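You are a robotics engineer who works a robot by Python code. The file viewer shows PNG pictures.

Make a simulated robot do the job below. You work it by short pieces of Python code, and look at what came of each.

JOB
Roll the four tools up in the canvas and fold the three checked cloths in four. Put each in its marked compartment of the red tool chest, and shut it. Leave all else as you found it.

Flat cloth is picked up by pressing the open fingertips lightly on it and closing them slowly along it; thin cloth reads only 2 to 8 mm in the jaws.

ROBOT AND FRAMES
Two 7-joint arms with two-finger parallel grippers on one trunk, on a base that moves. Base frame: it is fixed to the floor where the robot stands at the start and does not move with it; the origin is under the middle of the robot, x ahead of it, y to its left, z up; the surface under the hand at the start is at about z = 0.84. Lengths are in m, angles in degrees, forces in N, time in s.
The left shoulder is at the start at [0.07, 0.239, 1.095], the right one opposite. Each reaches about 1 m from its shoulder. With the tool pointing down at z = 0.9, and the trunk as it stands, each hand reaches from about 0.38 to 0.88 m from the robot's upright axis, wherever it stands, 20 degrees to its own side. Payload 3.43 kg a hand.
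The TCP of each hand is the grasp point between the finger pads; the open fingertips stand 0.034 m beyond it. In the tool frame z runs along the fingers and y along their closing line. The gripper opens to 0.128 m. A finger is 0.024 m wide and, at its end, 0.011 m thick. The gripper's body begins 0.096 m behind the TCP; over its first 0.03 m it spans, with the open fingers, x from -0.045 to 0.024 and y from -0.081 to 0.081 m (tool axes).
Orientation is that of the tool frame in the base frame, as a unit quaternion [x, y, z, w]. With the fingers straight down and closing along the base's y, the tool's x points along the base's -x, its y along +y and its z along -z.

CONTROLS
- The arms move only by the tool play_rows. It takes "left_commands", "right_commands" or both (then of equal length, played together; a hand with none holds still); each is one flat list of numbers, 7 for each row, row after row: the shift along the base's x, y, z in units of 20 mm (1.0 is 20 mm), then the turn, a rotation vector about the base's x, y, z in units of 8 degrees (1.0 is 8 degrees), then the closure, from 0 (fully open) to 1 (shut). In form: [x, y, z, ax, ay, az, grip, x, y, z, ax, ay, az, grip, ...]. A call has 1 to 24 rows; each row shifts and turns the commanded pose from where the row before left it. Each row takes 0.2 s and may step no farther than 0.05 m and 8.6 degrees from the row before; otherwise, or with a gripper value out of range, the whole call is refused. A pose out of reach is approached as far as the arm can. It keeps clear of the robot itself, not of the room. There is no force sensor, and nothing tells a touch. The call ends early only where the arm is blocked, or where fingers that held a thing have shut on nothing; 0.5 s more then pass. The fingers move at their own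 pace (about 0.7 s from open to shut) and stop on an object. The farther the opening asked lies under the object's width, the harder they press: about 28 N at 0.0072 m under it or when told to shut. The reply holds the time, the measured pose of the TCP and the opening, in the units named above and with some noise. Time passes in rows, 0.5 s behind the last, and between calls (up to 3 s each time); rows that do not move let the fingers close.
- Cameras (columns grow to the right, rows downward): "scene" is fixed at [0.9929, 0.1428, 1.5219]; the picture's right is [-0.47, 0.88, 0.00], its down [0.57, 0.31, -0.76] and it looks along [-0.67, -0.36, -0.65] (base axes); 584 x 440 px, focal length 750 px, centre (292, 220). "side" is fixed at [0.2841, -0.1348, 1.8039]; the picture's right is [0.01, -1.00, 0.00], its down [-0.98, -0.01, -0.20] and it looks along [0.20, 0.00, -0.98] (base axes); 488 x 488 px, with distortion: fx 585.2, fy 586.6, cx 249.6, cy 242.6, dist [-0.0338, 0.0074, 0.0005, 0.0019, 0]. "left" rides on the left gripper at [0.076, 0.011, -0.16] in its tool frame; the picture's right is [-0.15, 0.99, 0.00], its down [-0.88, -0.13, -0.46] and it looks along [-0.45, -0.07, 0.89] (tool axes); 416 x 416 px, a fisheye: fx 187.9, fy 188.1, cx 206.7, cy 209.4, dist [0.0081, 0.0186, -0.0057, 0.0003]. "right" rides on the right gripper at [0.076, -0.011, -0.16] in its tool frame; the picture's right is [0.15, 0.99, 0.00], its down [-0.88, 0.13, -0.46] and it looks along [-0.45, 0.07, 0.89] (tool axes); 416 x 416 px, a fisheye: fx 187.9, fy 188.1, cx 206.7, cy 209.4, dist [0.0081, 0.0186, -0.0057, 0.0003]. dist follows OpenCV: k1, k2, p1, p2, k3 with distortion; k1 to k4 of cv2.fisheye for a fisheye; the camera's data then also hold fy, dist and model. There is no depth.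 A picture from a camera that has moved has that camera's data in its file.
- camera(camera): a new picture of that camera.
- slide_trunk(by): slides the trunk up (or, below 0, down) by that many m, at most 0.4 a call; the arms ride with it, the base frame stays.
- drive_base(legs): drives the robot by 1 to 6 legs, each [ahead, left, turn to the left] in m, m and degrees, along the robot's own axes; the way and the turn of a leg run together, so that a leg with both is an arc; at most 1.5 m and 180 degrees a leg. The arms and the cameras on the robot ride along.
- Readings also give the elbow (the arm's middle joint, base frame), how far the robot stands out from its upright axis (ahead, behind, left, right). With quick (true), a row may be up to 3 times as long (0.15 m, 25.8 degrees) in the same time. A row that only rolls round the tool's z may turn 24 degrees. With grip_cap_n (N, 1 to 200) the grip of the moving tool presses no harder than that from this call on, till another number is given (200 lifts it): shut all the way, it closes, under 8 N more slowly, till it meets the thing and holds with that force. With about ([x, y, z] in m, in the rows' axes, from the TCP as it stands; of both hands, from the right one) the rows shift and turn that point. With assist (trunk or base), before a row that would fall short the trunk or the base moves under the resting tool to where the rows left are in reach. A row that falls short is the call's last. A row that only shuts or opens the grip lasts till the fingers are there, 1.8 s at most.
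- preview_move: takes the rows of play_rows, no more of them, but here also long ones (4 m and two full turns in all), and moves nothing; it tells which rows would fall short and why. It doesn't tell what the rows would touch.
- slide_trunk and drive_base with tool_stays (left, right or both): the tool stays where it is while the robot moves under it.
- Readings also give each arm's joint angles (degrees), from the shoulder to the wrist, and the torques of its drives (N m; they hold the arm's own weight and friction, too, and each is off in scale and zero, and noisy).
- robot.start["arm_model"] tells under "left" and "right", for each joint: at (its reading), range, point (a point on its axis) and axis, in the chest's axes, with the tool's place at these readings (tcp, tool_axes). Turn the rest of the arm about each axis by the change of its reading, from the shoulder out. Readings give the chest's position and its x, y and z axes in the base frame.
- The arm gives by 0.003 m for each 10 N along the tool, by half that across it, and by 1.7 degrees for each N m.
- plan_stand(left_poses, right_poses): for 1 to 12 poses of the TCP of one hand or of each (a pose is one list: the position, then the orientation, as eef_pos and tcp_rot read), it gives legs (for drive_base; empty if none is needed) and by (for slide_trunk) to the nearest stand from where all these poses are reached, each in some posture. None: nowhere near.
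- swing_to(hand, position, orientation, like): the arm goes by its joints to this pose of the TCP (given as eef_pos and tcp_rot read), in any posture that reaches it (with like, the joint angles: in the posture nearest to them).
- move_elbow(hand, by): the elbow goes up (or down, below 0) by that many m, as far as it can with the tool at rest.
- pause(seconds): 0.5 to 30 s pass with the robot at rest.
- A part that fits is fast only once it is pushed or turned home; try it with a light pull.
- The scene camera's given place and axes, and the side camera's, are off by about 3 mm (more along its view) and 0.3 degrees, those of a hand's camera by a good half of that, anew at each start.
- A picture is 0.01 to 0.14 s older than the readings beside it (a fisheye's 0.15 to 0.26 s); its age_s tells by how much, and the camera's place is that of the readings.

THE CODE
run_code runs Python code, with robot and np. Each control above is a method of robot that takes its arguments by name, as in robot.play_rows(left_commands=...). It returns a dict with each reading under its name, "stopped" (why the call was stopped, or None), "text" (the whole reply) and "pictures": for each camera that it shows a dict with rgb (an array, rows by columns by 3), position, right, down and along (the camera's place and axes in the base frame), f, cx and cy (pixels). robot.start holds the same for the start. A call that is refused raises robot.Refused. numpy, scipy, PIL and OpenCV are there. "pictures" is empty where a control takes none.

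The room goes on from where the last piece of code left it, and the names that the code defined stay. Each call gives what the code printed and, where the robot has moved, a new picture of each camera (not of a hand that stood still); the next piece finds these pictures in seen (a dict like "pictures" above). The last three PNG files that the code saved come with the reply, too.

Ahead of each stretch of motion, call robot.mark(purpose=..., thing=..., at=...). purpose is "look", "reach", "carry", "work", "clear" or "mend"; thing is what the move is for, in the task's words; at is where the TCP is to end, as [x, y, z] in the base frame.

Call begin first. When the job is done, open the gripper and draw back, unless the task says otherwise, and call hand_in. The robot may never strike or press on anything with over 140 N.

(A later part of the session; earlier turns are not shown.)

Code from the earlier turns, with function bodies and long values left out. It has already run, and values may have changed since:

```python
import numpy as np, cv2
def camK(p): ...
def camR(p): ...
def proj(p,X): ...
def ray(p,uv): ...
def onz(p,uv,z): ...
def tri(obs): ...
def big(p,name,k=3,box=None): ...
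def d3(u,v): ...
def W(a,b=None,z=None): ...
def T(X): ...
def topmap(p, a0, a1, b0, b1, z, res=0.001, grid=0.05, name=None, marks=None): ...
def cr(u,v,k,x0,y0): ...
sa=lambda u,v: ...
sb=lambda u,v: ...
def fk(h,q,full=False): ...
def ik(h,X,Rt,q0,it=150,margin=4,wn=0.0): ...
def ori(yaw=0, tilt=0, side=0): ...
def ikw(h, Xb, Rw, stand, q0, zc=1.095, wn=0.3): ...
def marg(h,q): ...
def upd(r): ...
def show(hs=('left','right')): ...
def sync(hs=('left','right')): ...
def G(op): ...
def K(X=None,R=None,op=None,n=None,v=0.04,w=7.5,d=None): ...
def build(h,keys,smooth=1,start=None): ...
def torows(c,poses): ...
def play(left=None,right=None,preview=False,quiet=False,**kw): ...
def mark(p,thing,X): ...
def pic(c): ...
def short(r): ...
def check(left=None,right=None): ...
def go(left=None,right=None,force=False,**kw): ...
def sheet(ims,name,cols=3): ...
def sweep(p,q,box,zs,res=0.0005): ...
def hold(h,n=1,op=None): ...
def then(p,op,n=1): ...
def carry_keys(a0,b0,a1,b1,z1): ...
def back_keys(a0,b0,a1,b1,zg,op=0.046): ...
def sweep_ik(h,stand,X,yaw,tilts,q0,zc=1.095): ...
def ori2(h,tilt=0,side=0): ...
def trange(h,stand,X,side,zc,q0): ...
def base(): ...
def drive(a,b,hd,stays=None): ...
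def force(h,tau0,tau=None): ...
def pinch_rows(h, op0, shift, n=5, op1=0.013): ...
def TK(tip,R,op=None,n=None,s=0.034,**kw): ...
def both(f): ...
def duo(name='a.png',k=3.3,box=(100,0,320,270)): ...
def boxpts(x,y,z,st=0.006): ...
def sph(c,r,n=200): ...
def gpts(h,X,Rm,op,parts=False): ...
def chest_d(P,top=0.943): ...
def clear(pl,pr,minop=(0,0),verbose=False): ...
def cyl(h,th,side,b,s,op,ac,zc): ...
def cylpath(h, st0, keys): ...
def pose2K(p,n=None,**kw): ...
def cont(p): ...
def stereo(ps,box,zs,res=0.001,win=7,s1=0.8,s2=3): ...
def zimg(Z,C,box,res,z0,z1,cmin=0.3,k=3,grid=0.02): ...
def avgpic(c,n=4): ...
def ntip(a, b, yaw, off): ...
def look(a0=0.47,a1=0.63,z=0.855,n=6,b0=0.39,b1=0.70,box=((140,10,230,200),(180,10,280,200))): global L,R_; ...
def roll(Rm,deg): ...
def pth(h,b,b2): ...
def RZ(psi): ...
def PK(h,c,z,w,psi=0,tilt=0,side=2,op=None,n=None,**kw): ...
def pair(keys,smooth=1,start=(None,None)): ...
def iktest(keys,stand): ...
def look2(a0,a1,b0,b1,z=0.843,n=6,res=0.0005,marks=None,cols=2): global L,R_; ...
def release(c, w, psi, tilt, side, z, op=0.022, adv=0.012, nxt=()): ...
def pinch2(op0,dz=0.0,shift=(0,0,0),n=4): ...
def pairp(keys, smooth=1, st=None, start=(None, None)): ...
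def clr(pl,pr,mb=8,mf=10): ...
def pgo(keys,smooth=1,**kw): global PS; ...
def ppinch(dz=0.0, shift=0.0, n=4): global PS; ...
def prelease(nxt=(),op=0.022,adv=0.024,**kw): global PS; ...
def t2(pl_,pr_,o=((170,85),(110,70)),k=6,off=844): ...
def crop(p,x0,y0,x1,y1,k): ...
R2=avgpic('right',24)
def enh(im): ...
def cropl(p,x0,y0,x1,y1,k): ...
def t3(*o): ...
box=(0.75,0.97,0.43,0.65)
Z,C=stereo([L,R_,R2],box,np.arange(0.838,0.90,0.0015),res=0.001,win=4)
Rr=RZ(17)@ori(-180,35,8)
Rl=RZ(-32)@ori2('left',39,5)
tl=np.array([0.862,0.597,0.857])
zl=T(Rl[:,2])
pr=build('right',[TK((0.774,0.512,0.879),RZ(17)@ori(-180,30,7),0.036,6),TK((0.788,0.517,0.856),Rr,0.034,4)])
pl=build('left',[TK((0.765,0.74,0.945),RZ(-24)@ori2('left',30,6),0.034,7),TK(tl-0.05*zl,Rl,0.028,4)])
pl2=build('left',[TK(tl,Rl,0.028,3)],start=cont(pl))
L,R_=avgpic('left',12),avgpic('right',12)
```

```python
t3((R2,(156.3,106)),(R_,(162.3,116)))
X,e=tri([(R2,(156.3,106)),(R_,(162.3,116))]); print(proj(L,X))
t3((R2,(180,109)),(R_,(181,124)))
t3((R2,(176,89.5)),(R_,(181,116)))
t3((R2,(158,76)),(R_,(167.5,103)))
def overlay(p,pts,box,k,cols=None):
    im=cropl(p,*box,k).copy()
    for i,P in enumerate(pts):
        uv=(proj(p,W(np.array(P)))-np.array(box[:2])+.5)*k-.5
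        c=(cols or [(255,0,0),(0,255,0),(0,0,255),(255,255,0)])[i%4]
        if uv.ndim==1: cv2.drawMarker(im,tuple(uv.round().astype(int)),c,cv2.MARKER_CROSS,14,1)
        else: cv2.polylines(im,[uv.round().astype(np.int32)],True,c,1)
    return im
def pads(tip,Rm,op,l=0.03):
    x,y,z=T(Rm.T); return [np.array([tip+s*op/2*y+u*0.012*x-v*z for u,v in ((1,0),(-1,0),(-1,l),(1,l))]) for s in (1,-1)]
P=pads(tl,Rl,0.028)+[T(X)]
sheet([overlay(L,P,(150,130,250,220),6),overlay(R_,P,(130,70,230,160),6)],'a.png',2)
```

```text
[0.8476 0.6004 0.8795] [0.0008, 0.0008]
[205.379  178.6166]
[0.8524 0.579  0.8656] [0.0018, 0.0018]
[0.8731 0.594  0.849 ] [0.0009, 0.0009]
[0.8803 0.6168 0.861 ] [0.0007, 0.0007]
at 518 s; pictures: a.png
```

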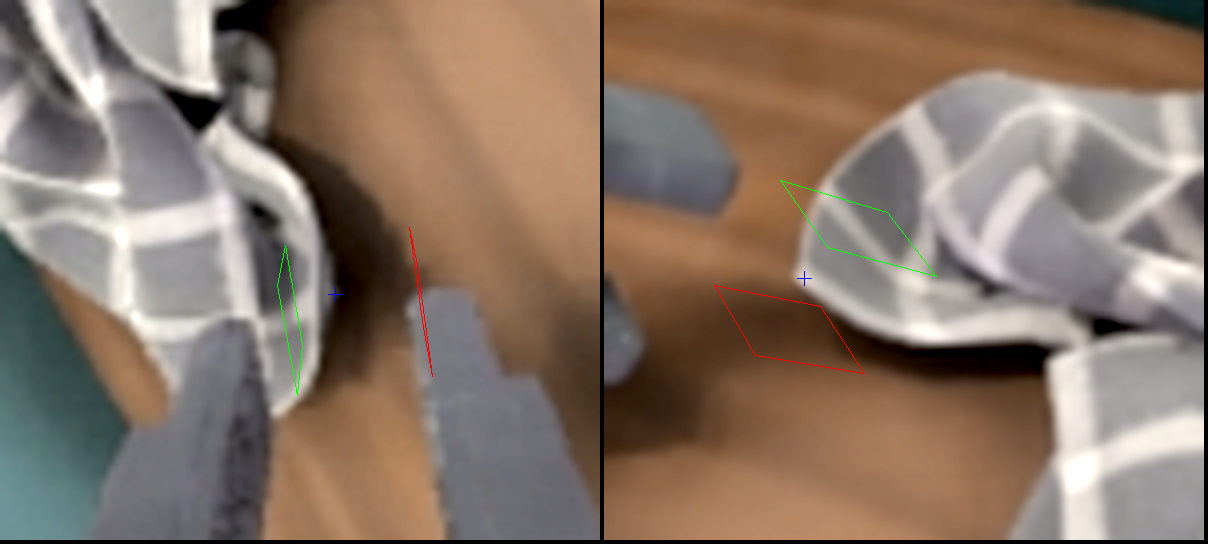

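```python
tl=np.array([0.8635,0.596,0.859])
pl=build('left',[TK(tl,Rl,0.028,3)]); pr=hold('right',len(pl))
pl=then(then(then(pl,0.018),0.0),0.0); pr=then(then(then(pr,0.02),0.0),0.0)
clr(pl,pr); mark('reach','grey checked cloth',T(pl[-1][0])); go(pl,pr)
pl=build('left',[TK((0.83,0.65,0.93),RZ(-27)@ori2('left',32,7),None,4)]); pr=build('right',[TK((0.775,0.515,0.93),RZ(28)@ori(-180,32,6),None,4)])
clr(pl,pr); mark('work','grey checked cloth',T(pl[-1][0])); go(pl,pr)
L,R_=avgpic('left',6),avgpic('right',6)
sheet([cropl(L,70,20,340,250,2.6),cropl(R_,70,20,340,250,2.6)],'a.png',2)
```

```text
rows 7 min mm [finger-finger, body, ltip, rtip, lbody, rbody, chest] [72. 41.  2.  5. 70. 93. 94.] at [3 3 3 0 3 0 0]
t 520.9 stopped None base [0.0116 0.8097] 0.3 zc 1.095
left [0.8488 0.6099 0.8862] z [ 0.484 -0.405 -0.776] y [-0.66   0.413 -0.628] op 0.0019 q [  97.  -10. -115.   45.  -78.   39.  -66.] tau [34.3  1.2  6.3 -4.2 -0.3 -0.8 -0.1] el [0.5  0.95 1.14]
right [0.7697 0.5087 0.885 ] z [ 0.514  0.281 -0.81 ] y [ 0.295 -0.945 -0.141] op 0.0019 q [ 105.   51. -115.   94.  -92.   41.   31.] tau [23.4 -4.2 10.4 -1.   0.1 -0.5  0. ] el [0.37 0.26 1.16]
  err left [1.8 0.1 0.9] mm [ 0.1  0.1 -0. ]
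  err right [-0.8  1.1  1.4] mm [ 0.1 -0.1  0.3]
rows 5 min mm [finger-finger, body, ltip, rtip, lbody, rbody, chest] [ 86.  47.  20.  17.  81. 103. 100.] at [0 0 0 0 0 0 0]
t 522.4 stopped None base [0.0116 0.8097] 0.3 zc 1.0943
left [0.8163 0.6622 0.96  ] z [ 0.419 -0.342 -0.841] y [-0.755  0.385 -0.532] op 0.0019 q [ 107.   -3. -114.   58.  -73.   48.  -59.] tau [32.5  3.5  7.6 -4.6 -0.1 -0.6 -0.1] el [0.5  1.   1.21]
right [0.7599 0.5051 0.9603] z [ 0.423  0.327 -0.845] y [ 0.469 -0.877 -0.105] op 0.0019 q [ 110.   51. -111.   90.  -76.   53.    9.] tau [23.7 -5.3 10.4 -1.7  0.3 -0.4 -0.1] el [0.36 0.26 1.18]
  err left [0.3 0.4 1.4] mm [ 0.3 -0.3  0.2]
  err right [-0.6  1.3  1.6] mm [-0.1  0.1  0.1]
at 523 s; pictures: scene, right, left, side, a.png
```

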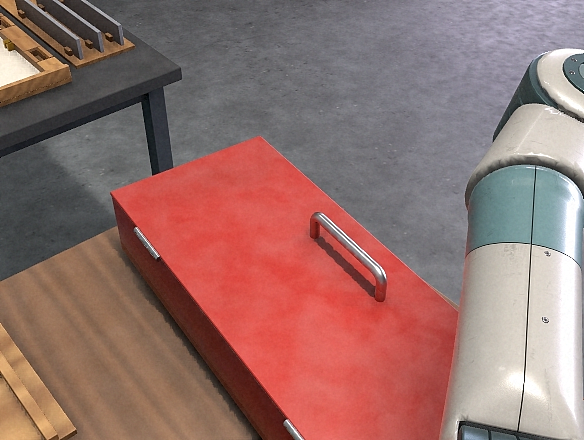

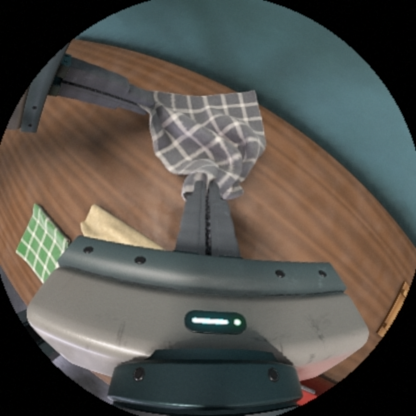

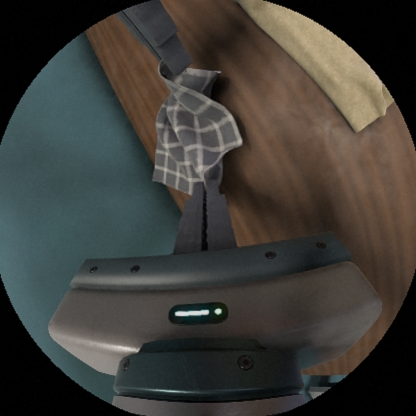

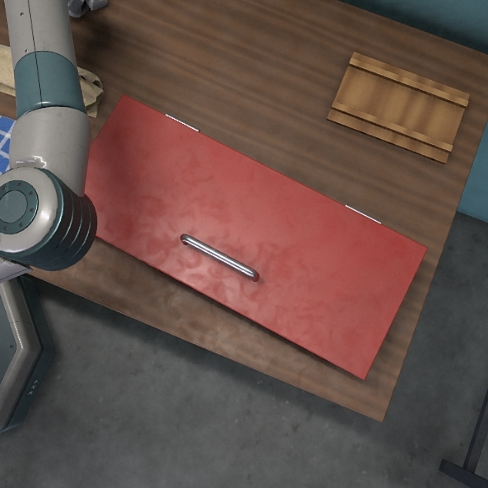

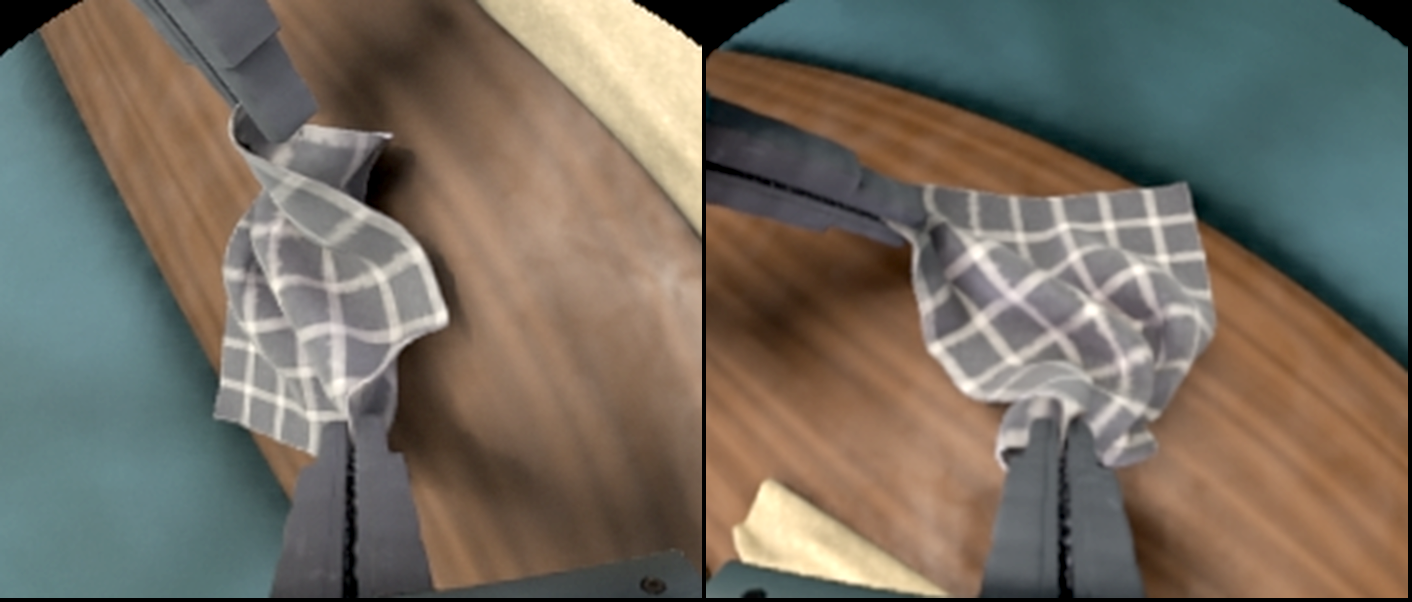

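```python
PS=dict(c=np.array([0.60,0.895]),z=1.145,w=0.117,psi=0,tilt=0,side=20,op=0)
k1=dict(PS,c=(0.755,0.65),z=1.06,w=0.10,psi=-15,tilt=12,side=22,n=7); k2=dict(PS,c=(0.70,0.76),z=1.145,w=0.115,psi=-3,tilt=5,n=5); k3=dict(PS,n=6)
pl=build('left',[PK('left',**dict(k1,psi=-15,tilt=20,side=15)),PK('left',**k2),PK('left',**k3)])
pr=build('right',[PK('right',**dict(k1,psi=-22,tilt=5,side=26)),PK('right',**k2),PK('right',**k3)])
print([round(float(np.linalg.norm((a[0]+0.034*a[1][:,2])-(b[0]+0.034*b[1][:,2]))),3) for a,b in zip(pl,pr)])
clr(pl,pr); mark('carry','grey checked cloth',(0.60,0.895,1.177)); go(pl,pr)
L,R_=avgpic('left',4),avgpic('right',4)
sheet([cropl(L,70,20,340,270,2.6),cropl(R_,70,20,340,270,2.6)],'a.png',2)
```

```text
[0.149, 0.157, 0.164, 0.172, 0.18, 0.188, 0.196, 0.202, 0.207, 0.213, 0.219, 0.226, 0.23, 0.231, 0.232, 0.232, 0.233, 0.234, 0.234]
rows 19 min mm [finger-finger, body, ltip, rtip, lbody, rbody, chest] [123.  96.  92.  92. 167. 184. 149.] at [0 0 0 0 0 0 0]
t 527.9 stopped None base [0.0116 0.8097] 0.3 zc 1.0944
left [0.6004 1.0243 1.1785] z [ 0.002 -0.343 -0.939] y [-1.    -0.001 -0.001] op 0.0019 q [ 132.   42. -108.   88.  -46.   87.  -44.] tau [22.9 -7.   8.6 -5.1  0.2 -0.4  0. ] el [0.34 1.31 1.32]
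right [0.5986 0.7679 1.1791] z [ 0.003  0.345 -0.939] y [ 1.    -0.002  0.002] op 0.0019 q [124.  27. -95.  87. -51.  84. -28.] tau [23.8 -2.   8.9 -3.6  0.4 -0.2  0. ] el [0.41 0.41 1.32]
  err left [0.4 0.7 1.6] mm [-0.1 -0.1  0.1]
  err right [-1.4  1.5  2.2] mm [ 0.2 -0.1 -0.1]
at 529 s; pictures: scene, right, left, side, a.png
```

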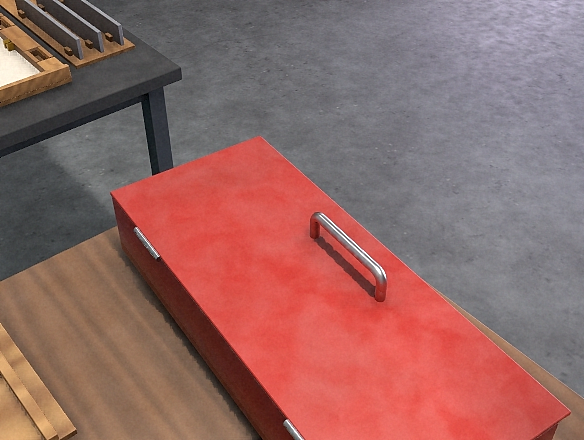

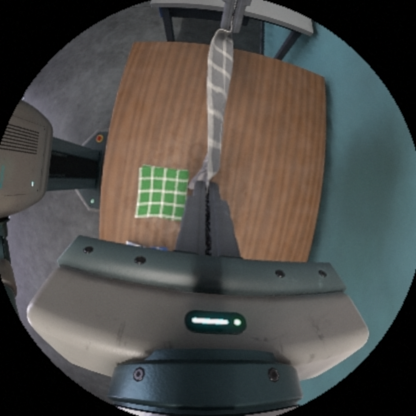

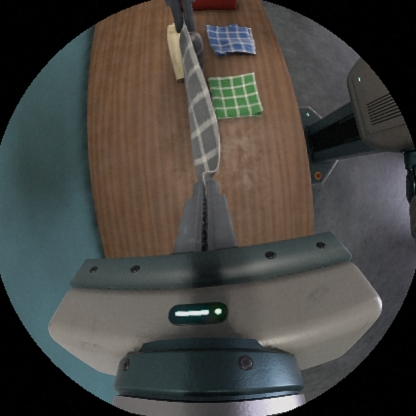

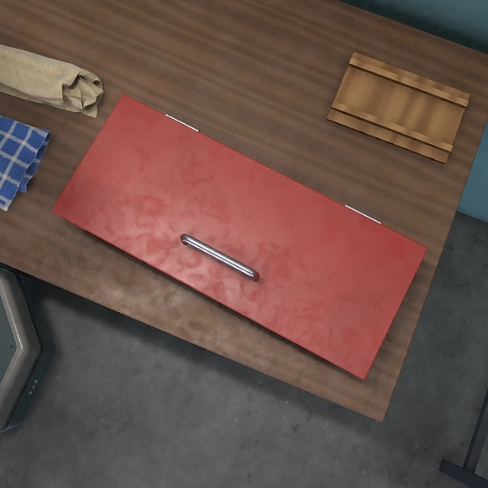

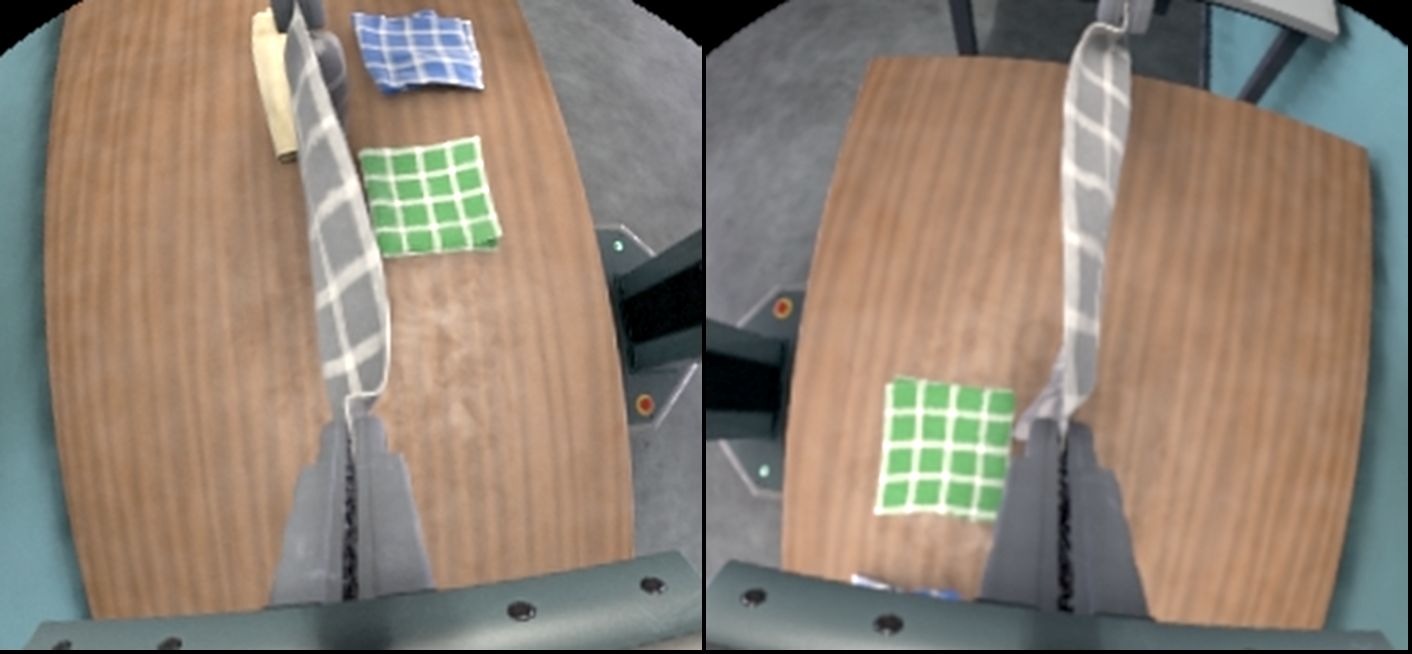

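```python
mark('work','grey checked cloth',(0.765,0.895,1.0))
pgo([dict(c=(0.598,0.895),z=1.112,w=0.1195,n=2),dict(c=(0.645,0.895),z=1.08,tilt=2,n=3),dict(c=(0.765,0.895),z=0.968,tilt=14,n=7)])
look2(0.54,0.82,0.72,1.06,z=0.8415,res=0.0005)
sheet([cropl(L,70,20,340,270,2.6),cropl(R_,70,20,340,270,2.6)],'b.png',2)
```

```text
rows 13 min mm [finger-finger, body, ltip, rtip, lbody, rbody, chest] [213. 167. 121. 121. 220. 220. 386.] at [ 0  0 12 12 12 12 12]
t 532.6 stopped None base [0.0116 0.8097] 0.3 zc 1.0946
left [0.7578 1.0264 1.0002] z [ 0.229 -0.344 -0.911] y [-0.97  -0.001 -0.243] op 0.0019 q [ 114.   38. -112.   81.  -62.   63.  -56.] tau [29.6 -2.2  9.8 -3.2 -0.1 -0.6 -0.1] el [0.42 1.29 1.23]
right [0.7557 0.7656 1.0012] z [ 0.23   0.342 -0.911] y [ 0.97  -0.001  0.244] op 0.0019 q [ 108.   24. -102.   79.  -72.   64.  -39.] tau [27.6 -1.1  9.5 -2.2  0.1 -0.3  0. ] el [0.47 0.43 1.22]
  err left [0.5 0.3 1.2] mm [-0.1 -0.1  0. ]
  err right [-1.5  1.7  2.2] mm [ 0.  -0.1 -0.1]
at 533 s; pictures: scene, right, left, side, a.png, b.png
```

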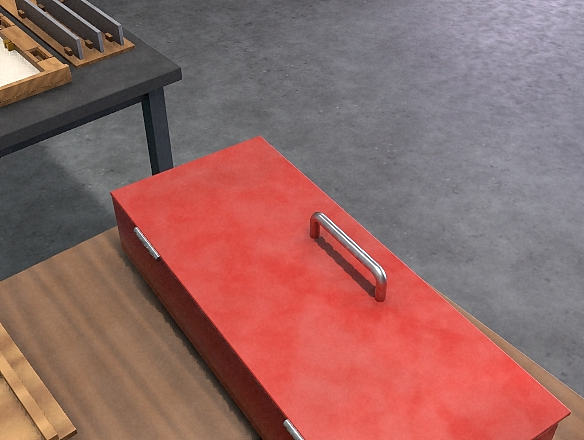

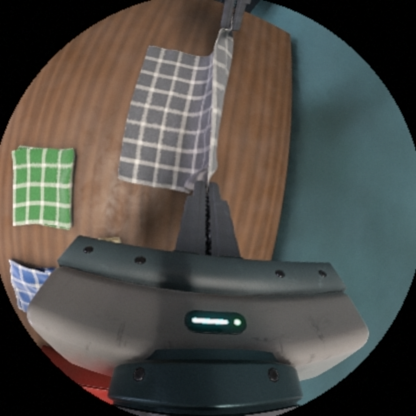

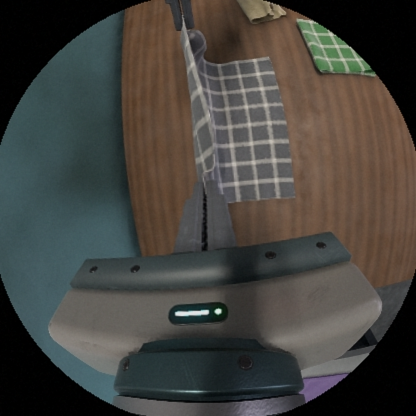

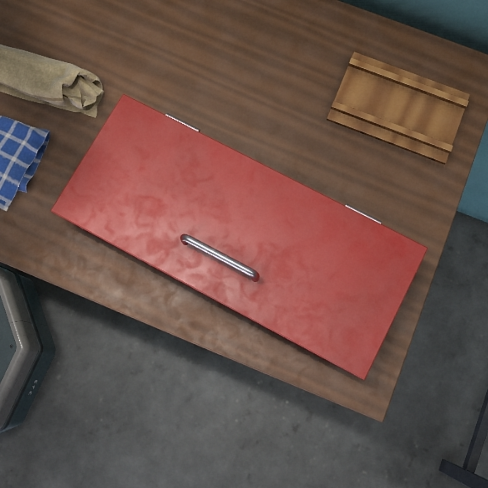

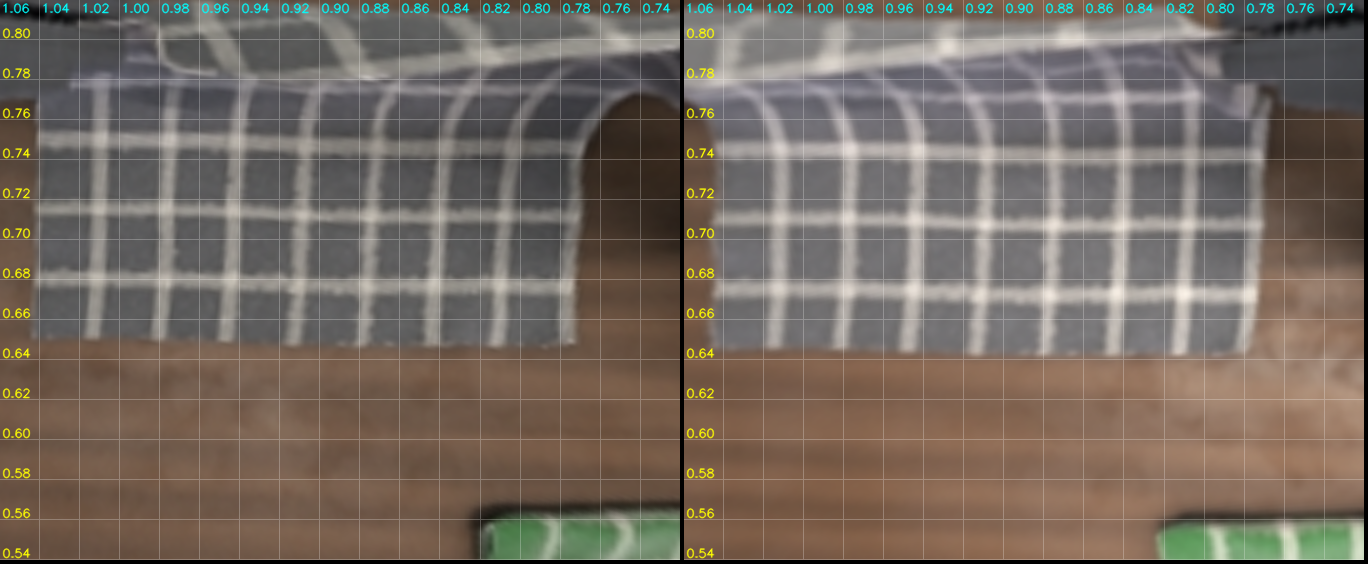

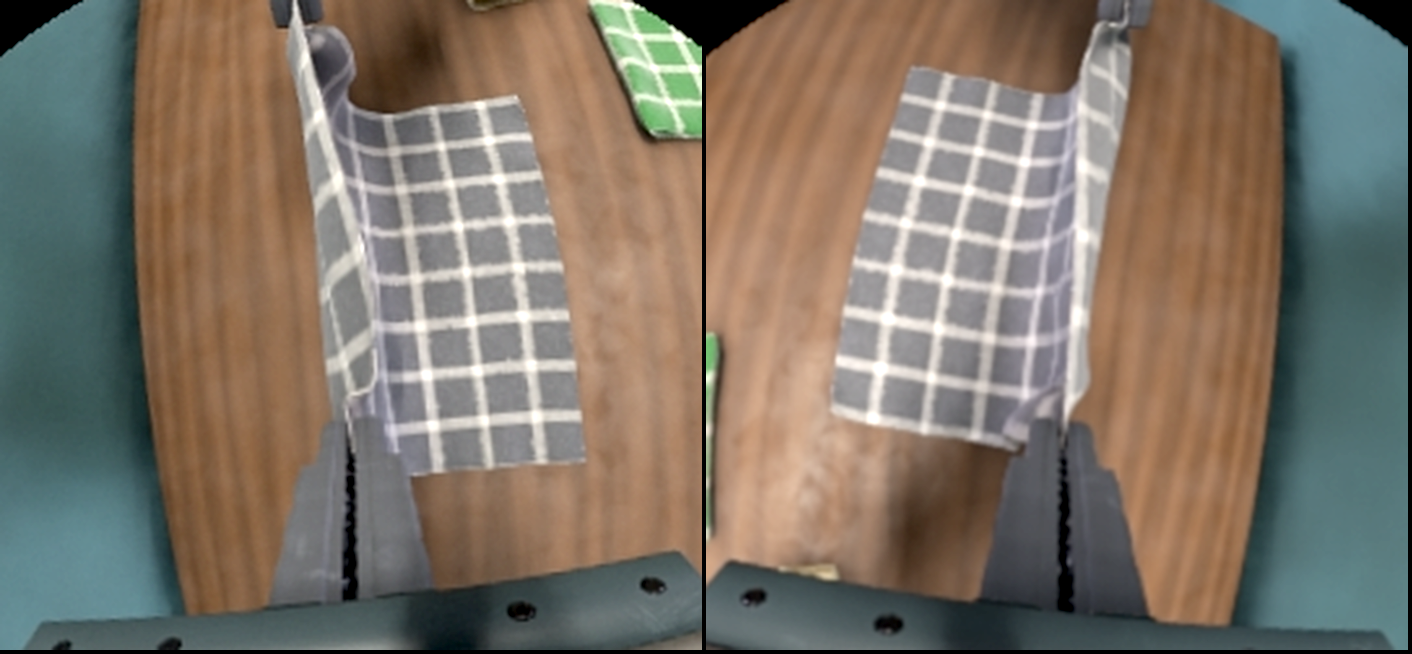

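```python
mark('work','grey checked cloth',(0.652,0.904,0.887))
pgo([dict(c=(0.722,0.899),z=0.935,tilt=20,psi=-0.4,n=3),dict(c=(0.682,0.903),z=0.885,tilt=26,psi=-0.8,n=4),dict(c=(0.668,0.904),z=0.859,tilt=28,n=3)])
look2(0.58,0.84,0.72,1.08,z=0.843,res=0.0005)
sheet([cropl(L,70,20,340,270,2.6),cropl(R_,70,20,340,270,2.6)],'b.png',2)
```

```text
rows 11 min mm [finger-finger, body, ltip, rtip, lbody, rbody, chest] [216. 171.  10.  10.  84.  84. 317.] at [ 0  0 10 10 10 10 10]
t 535.6 stopped None base [0.0116 0.8097] 0.3 zc 1.0948
left [0.6552 1.0356 0.8888] z [ 0.434 -0.349 -0.831] y [-0.884  0.01  -0.466] op 0.0019 q [ 114.   52. -123.  116. -100.   40.  -27.] tau [22.7 -4.3 10.2 -1.2 -0.2 -0.7 -0.1] el [0.35 1.37 1.19]
right [0.6502 0.775  0.8898] z [ 0.446  0.335 -0.83 ] y [ 0.883 -0.014  0.469] op 0.0019 q [ 107.   30. -113.  115. -113.   49.    2.] tau [23.8 -2.1  9.2 -1.2 -0.2 -0.1 -0. ] el [0.46 0.39 1.19]
  err left [0.3 0.3 1.6] mm [-0.1  0.2  0.1]
  err right [-0.9  1.9  2.6] mm [ 0.   0.  -0.1]
at 536 s; pictures: scene, right, left, side, a.png, b.png
```

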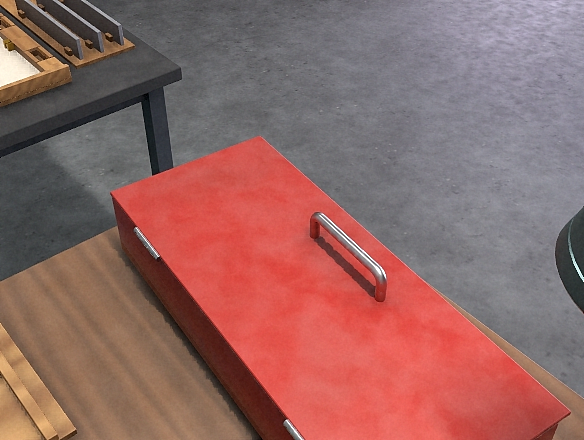

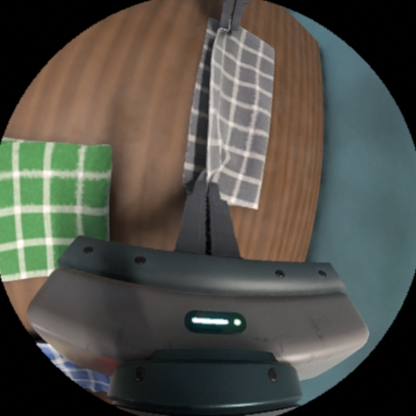

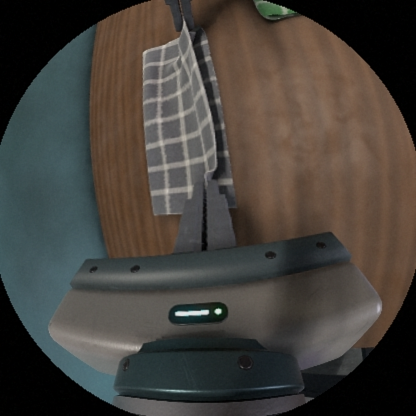

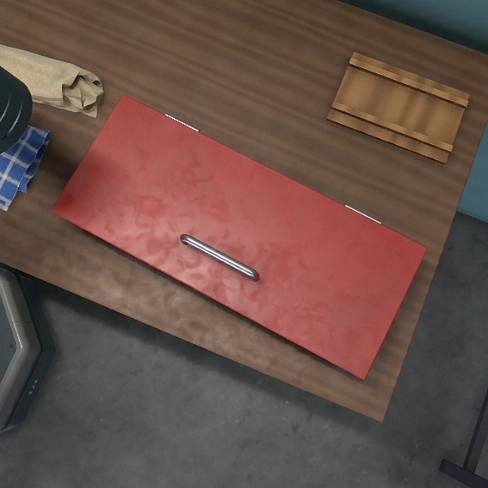

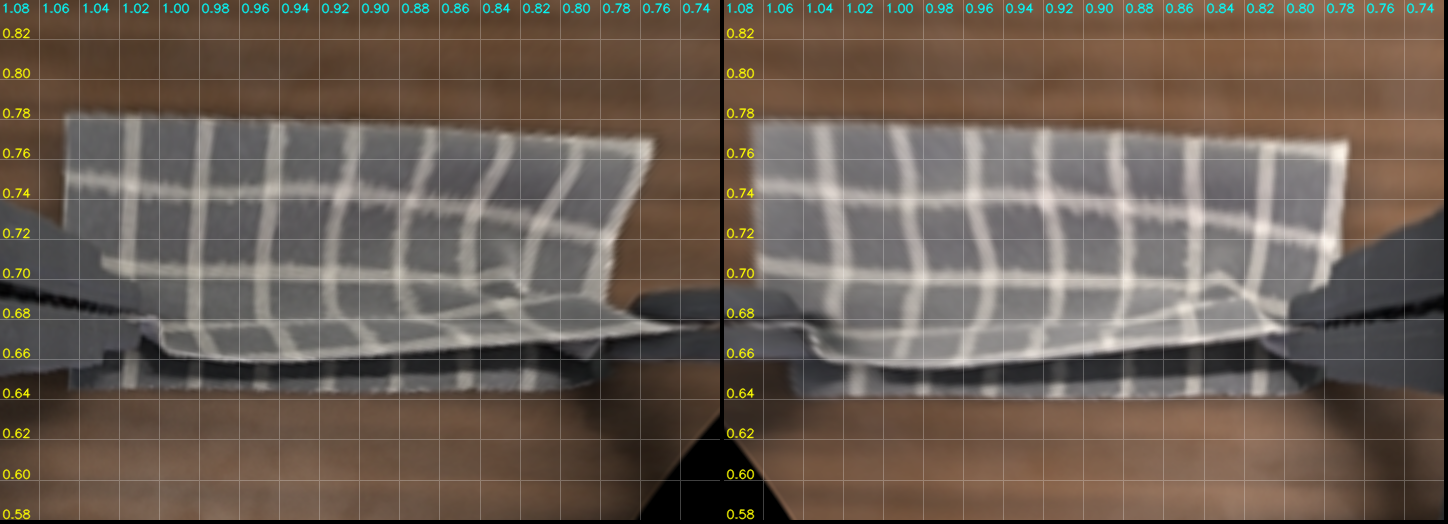

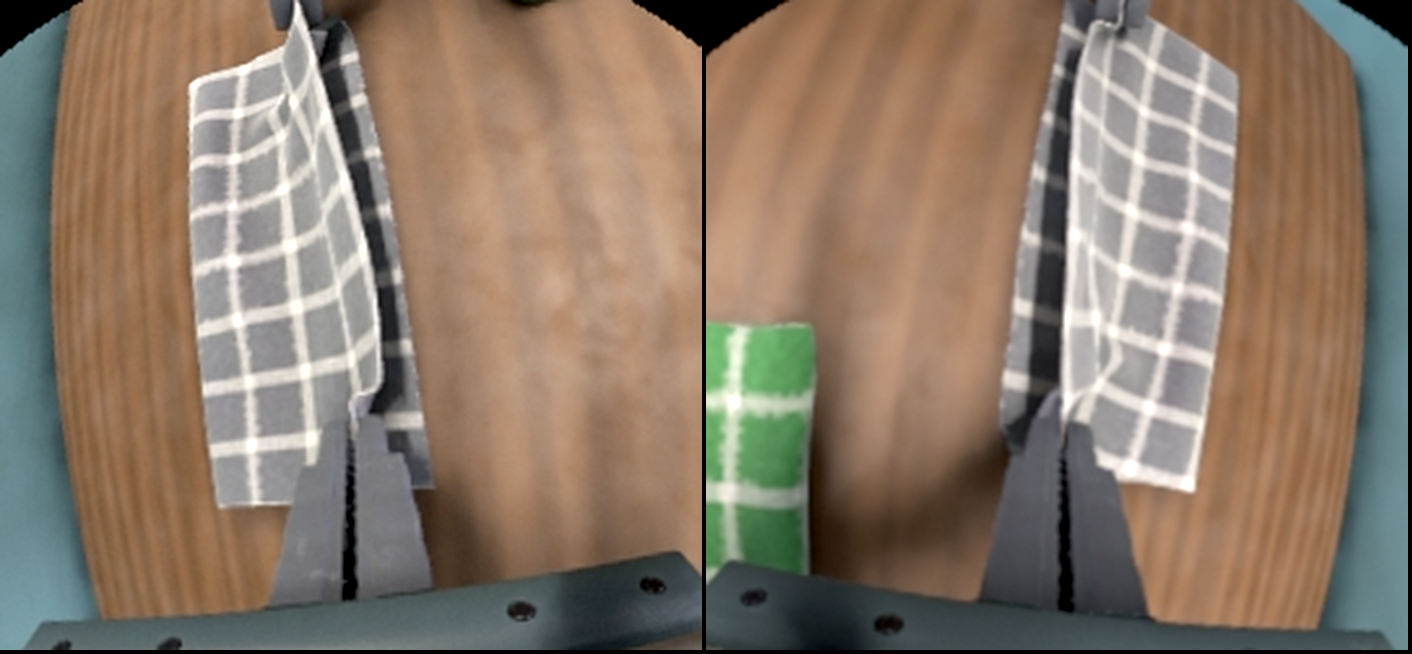

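```python
mark('clear','grey checked cloth',(0.62,0.90,0.97))
prelease([dict(c=(0.628,0.90),z=0.935,tilt=20,op=0.03,n=2)],adv=0.028)
look2(0.58,0.84,0.72,1.08,z=0.843,res=0.0005)
sheet([cropl(L,70,20,340,270,2.6),cropl(R_,70,20,340,270,2.6)],'b.png',2)
```

```text
rows 9 min mm [finger-finger, body, ltip, rtip, lbody, rbody, chest] [216. 171.   5.   5.  84.  84. 317.] at [3 8 2 2 0 0 2]
t 538.7 stopped None base [0.0116 0.8097] 0.3 zc 1.095
left [0.6194 1.0315 0.9668] z [ 0.322 -0.345 -0.881] y [-0.938  0.008 -0.346] op 0.03 q [ 122.   52. -120.  116.  -81.   51.  -34.] tau [21.2 -6.   9.5 -2.2 -0.2 -0.7 -0. ] el [0.33 1.38 1.23]
right [0.6141 0.7709 0.9677] z [ 0.33   0.335 -0.883] y [ 0.939 -0.016  0.345] op 0.0298 q [ 116.   32. -110.  116.  -91.   53.   -7.] tau [23.  -2.8  8.9 -2.7 -0.2 -0.3  0. ] el [0.43 0.38 1.25]
  err left [0.5 0.3 1.8] mm [-0.  -0.3  0.3]
  err right [-1.1  1.9  2.7] mm [-0.1 -0.2 -0.2]
at 539 s; pictures: scene, right, left, side, a.png, b.png
```

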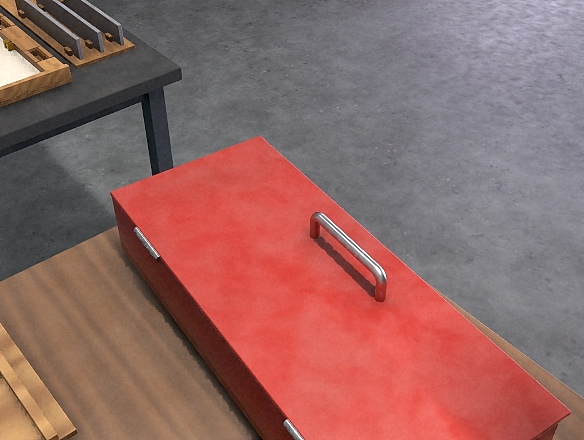

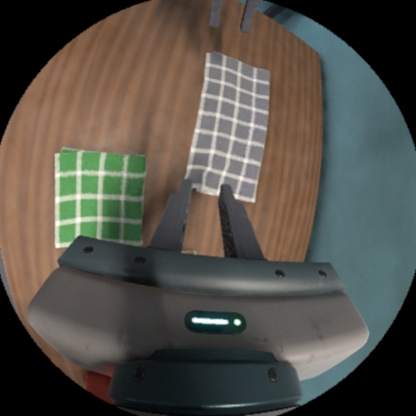

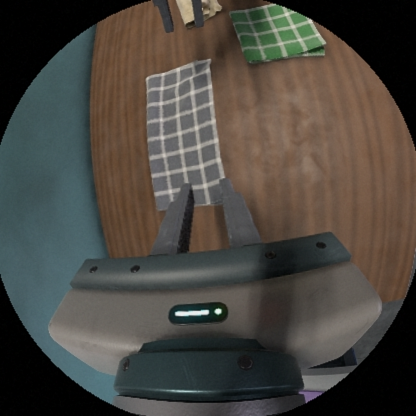

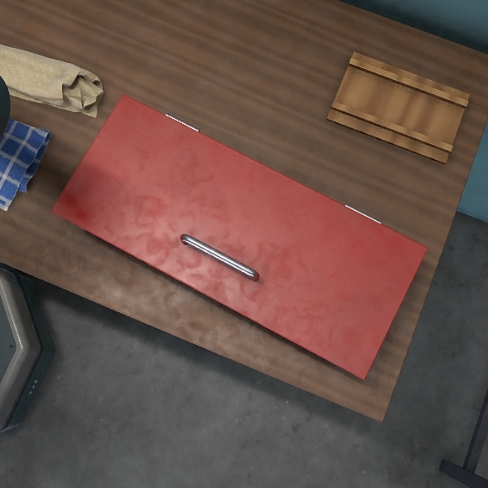

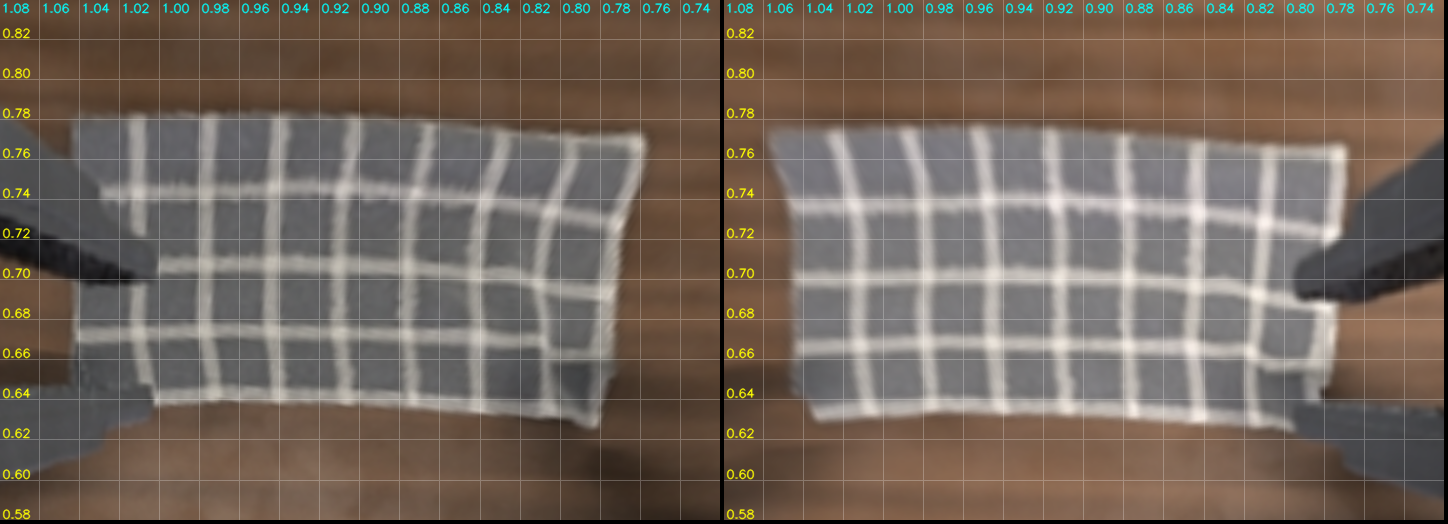

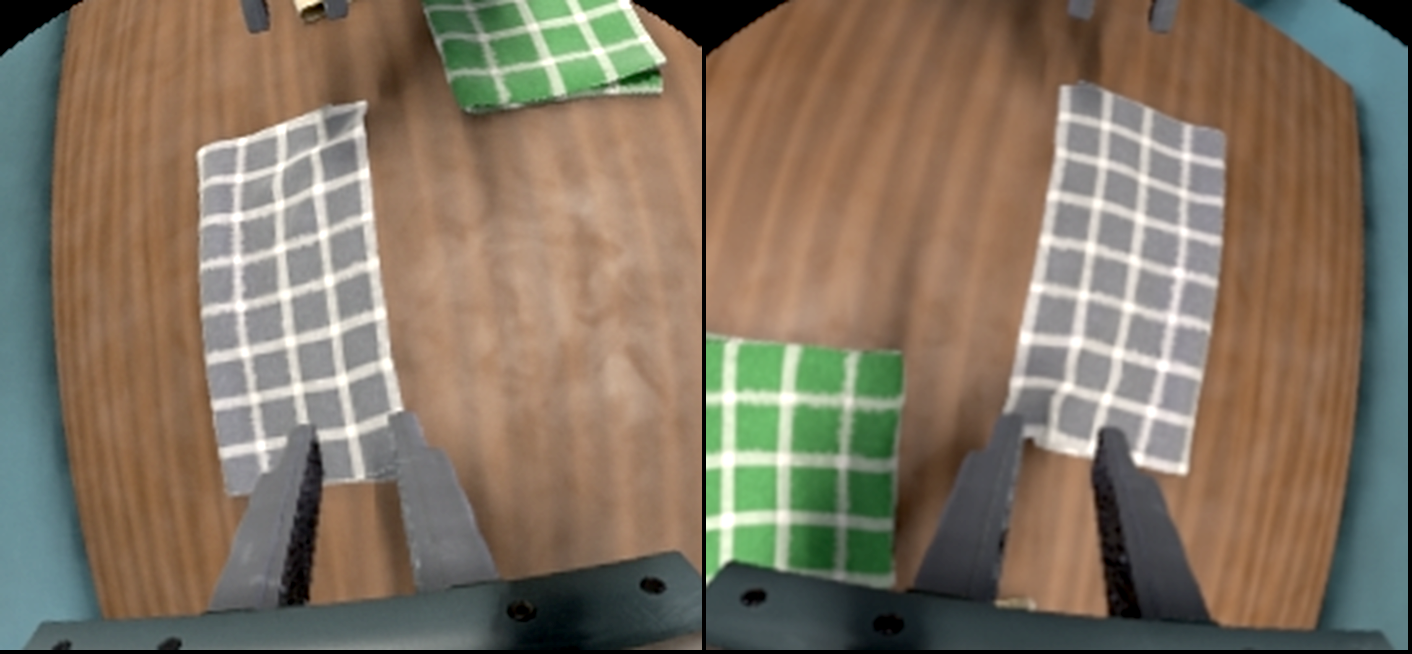

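```python
S=avgpic('side',10); Sc=avgpic('scene',10)
def gridcrop(p,box,k,step=10):
    im=crop(p,*box,k).copy()
    for x in range(int(np.ceil(box[0]/step))*step,box[2],step):
        X=int((x-box[0]+.5)*k); cv2.line(im,(X,0),(X,8),(255,255,0),1); cv2.putText(im,str(x),(X+2,18),0,0.35,(255,255,0),1)
    for y in range(int(np.ceil(box[1]/step))*step,box[3],step):
        Y=int((y-box[1]+.5)*k); cv2.line(im,(0,Y),(8,Y),(255,255,0),1); cv2.putText(im,str(y),(10,Y+4),0,0.35,(255,255,0),1)
    return im
sheet([gridcrop(S,(170,220,270,320),6),gridcrop(Sc,(300,205,400,305),6),gridcrop(S,(150,95,210,145),10),gridcrop(Sc,(270,400,320,440),10)],'a.png',2)
sheet([gridcrop(S,(335,190,435,270),6),gridcrop(Sc,(100,180,180,270),6)],'b.png',2)
```

```text
at 539 s; pictures: a.png, b.png
```

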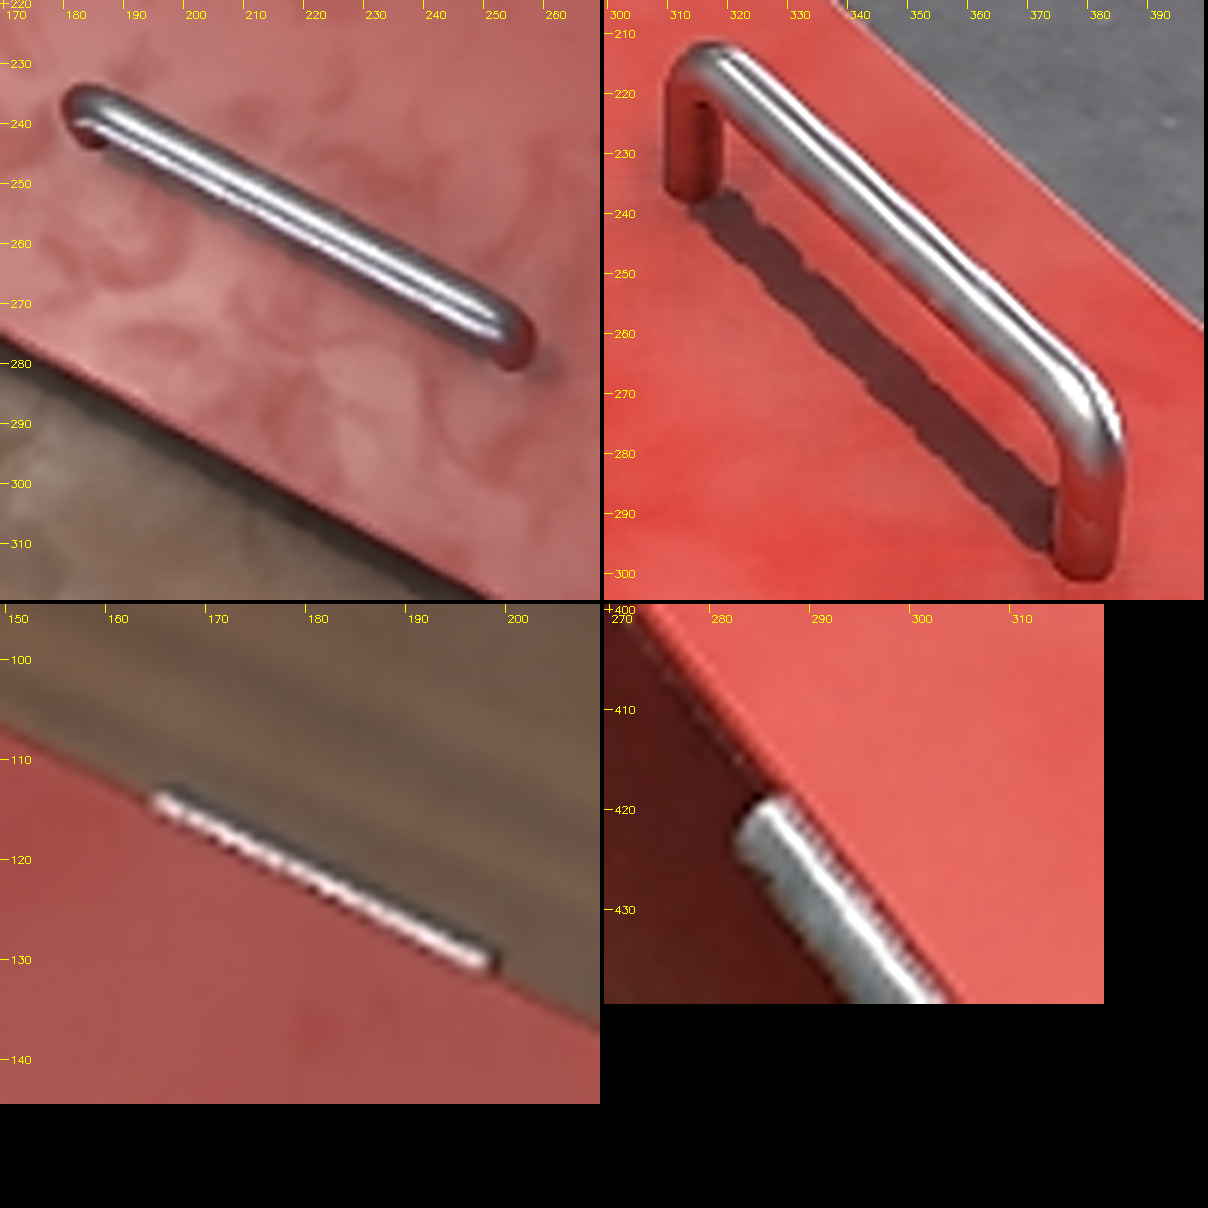

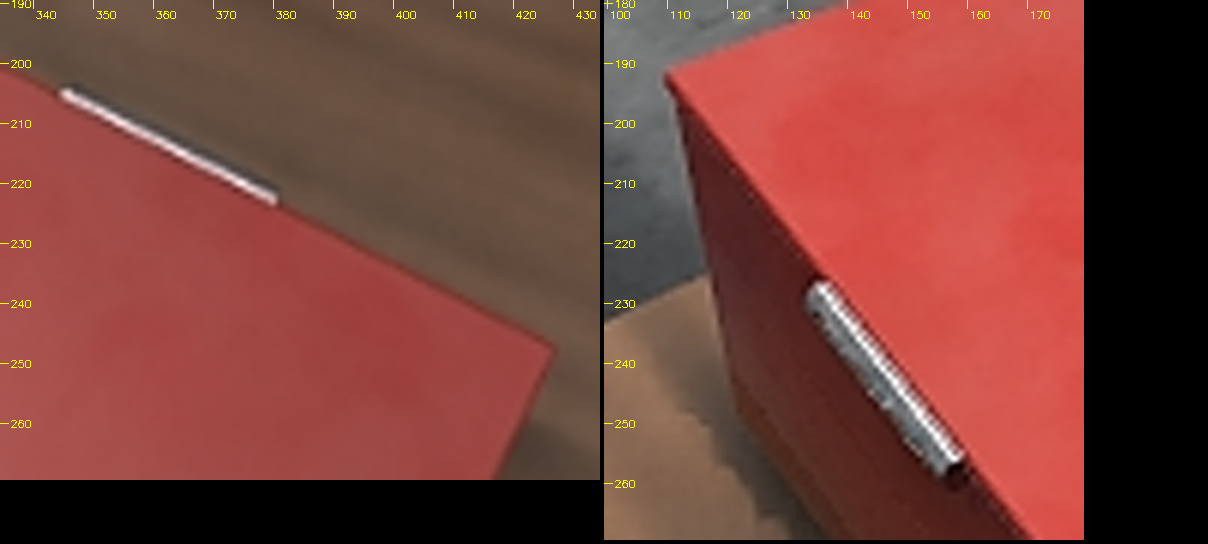

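```python
print('handle corner L'); t3((S,(183.7,237)),(Sc,(381.5,271.5)))
print('handle corner R'); t3((S,(255.3,275)),(Sc,(314.5,212)))
print('foot L'); t3((S,(185.5,240.7)),(Sc,(379.5,298)))
print('foot R'); t3((S,(254.7,277.7)),(Sc,(314,235.5)))
print('hinge R ends'); t3((S,(380.7,222.3)),(Sc,(135,228.7))); t3((S,(344.8,204.5)),(Sc,(157.5,257.5)))
print('hinge L right end'); t3((S,(198.8,130)),(Sc,(285.5,421.5)))
print('far right'); t3((S,(427.2,247.3)),(Sc,(109.5,191.7)))
print('near right'); t3((S,(365,379)),(Sc,(261,136.5)))
print('near left'); t3((S,(52,210.5)),(Sc,(570,412.5)))
print(T(onz(S,(123.5,96),0.94)))
```

```text
handle corner L
[0.443  0.1383 0.984 ] [0.0003, 0.0003]
handle corner R
[0.4323 0.0221 0.9834] [0.0001, 0.0001]
foot L
[0.4445 0.1405 0.9477] [0.0004, 0.0004]
foot R
[0.4331 0.0231 0.9494] [0.0, 0.0]
hinge R ends
[ 0.5844 -0.12    0.9482] [0.0006, 0.0006]
[ 0.59   -0.0607  0.9481] [0.0013, 0.0013]
hinge L right end
[0.6154 0.1936 0.9437] [0.0003, 0.0003]
far right
[ 0.5743 -0.1967  0.9516] [0.0007, 0.0007]
near right
[ 0.3577 -0.1758  0.9511] [0.0021, 0.0021]
near left
[0.409  0.3509 0.9416] [0.0014, 0.0014]
[0.6233 0.3296 0.94  ]
at 539 s; pictures: none, as the robot has not moved
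```

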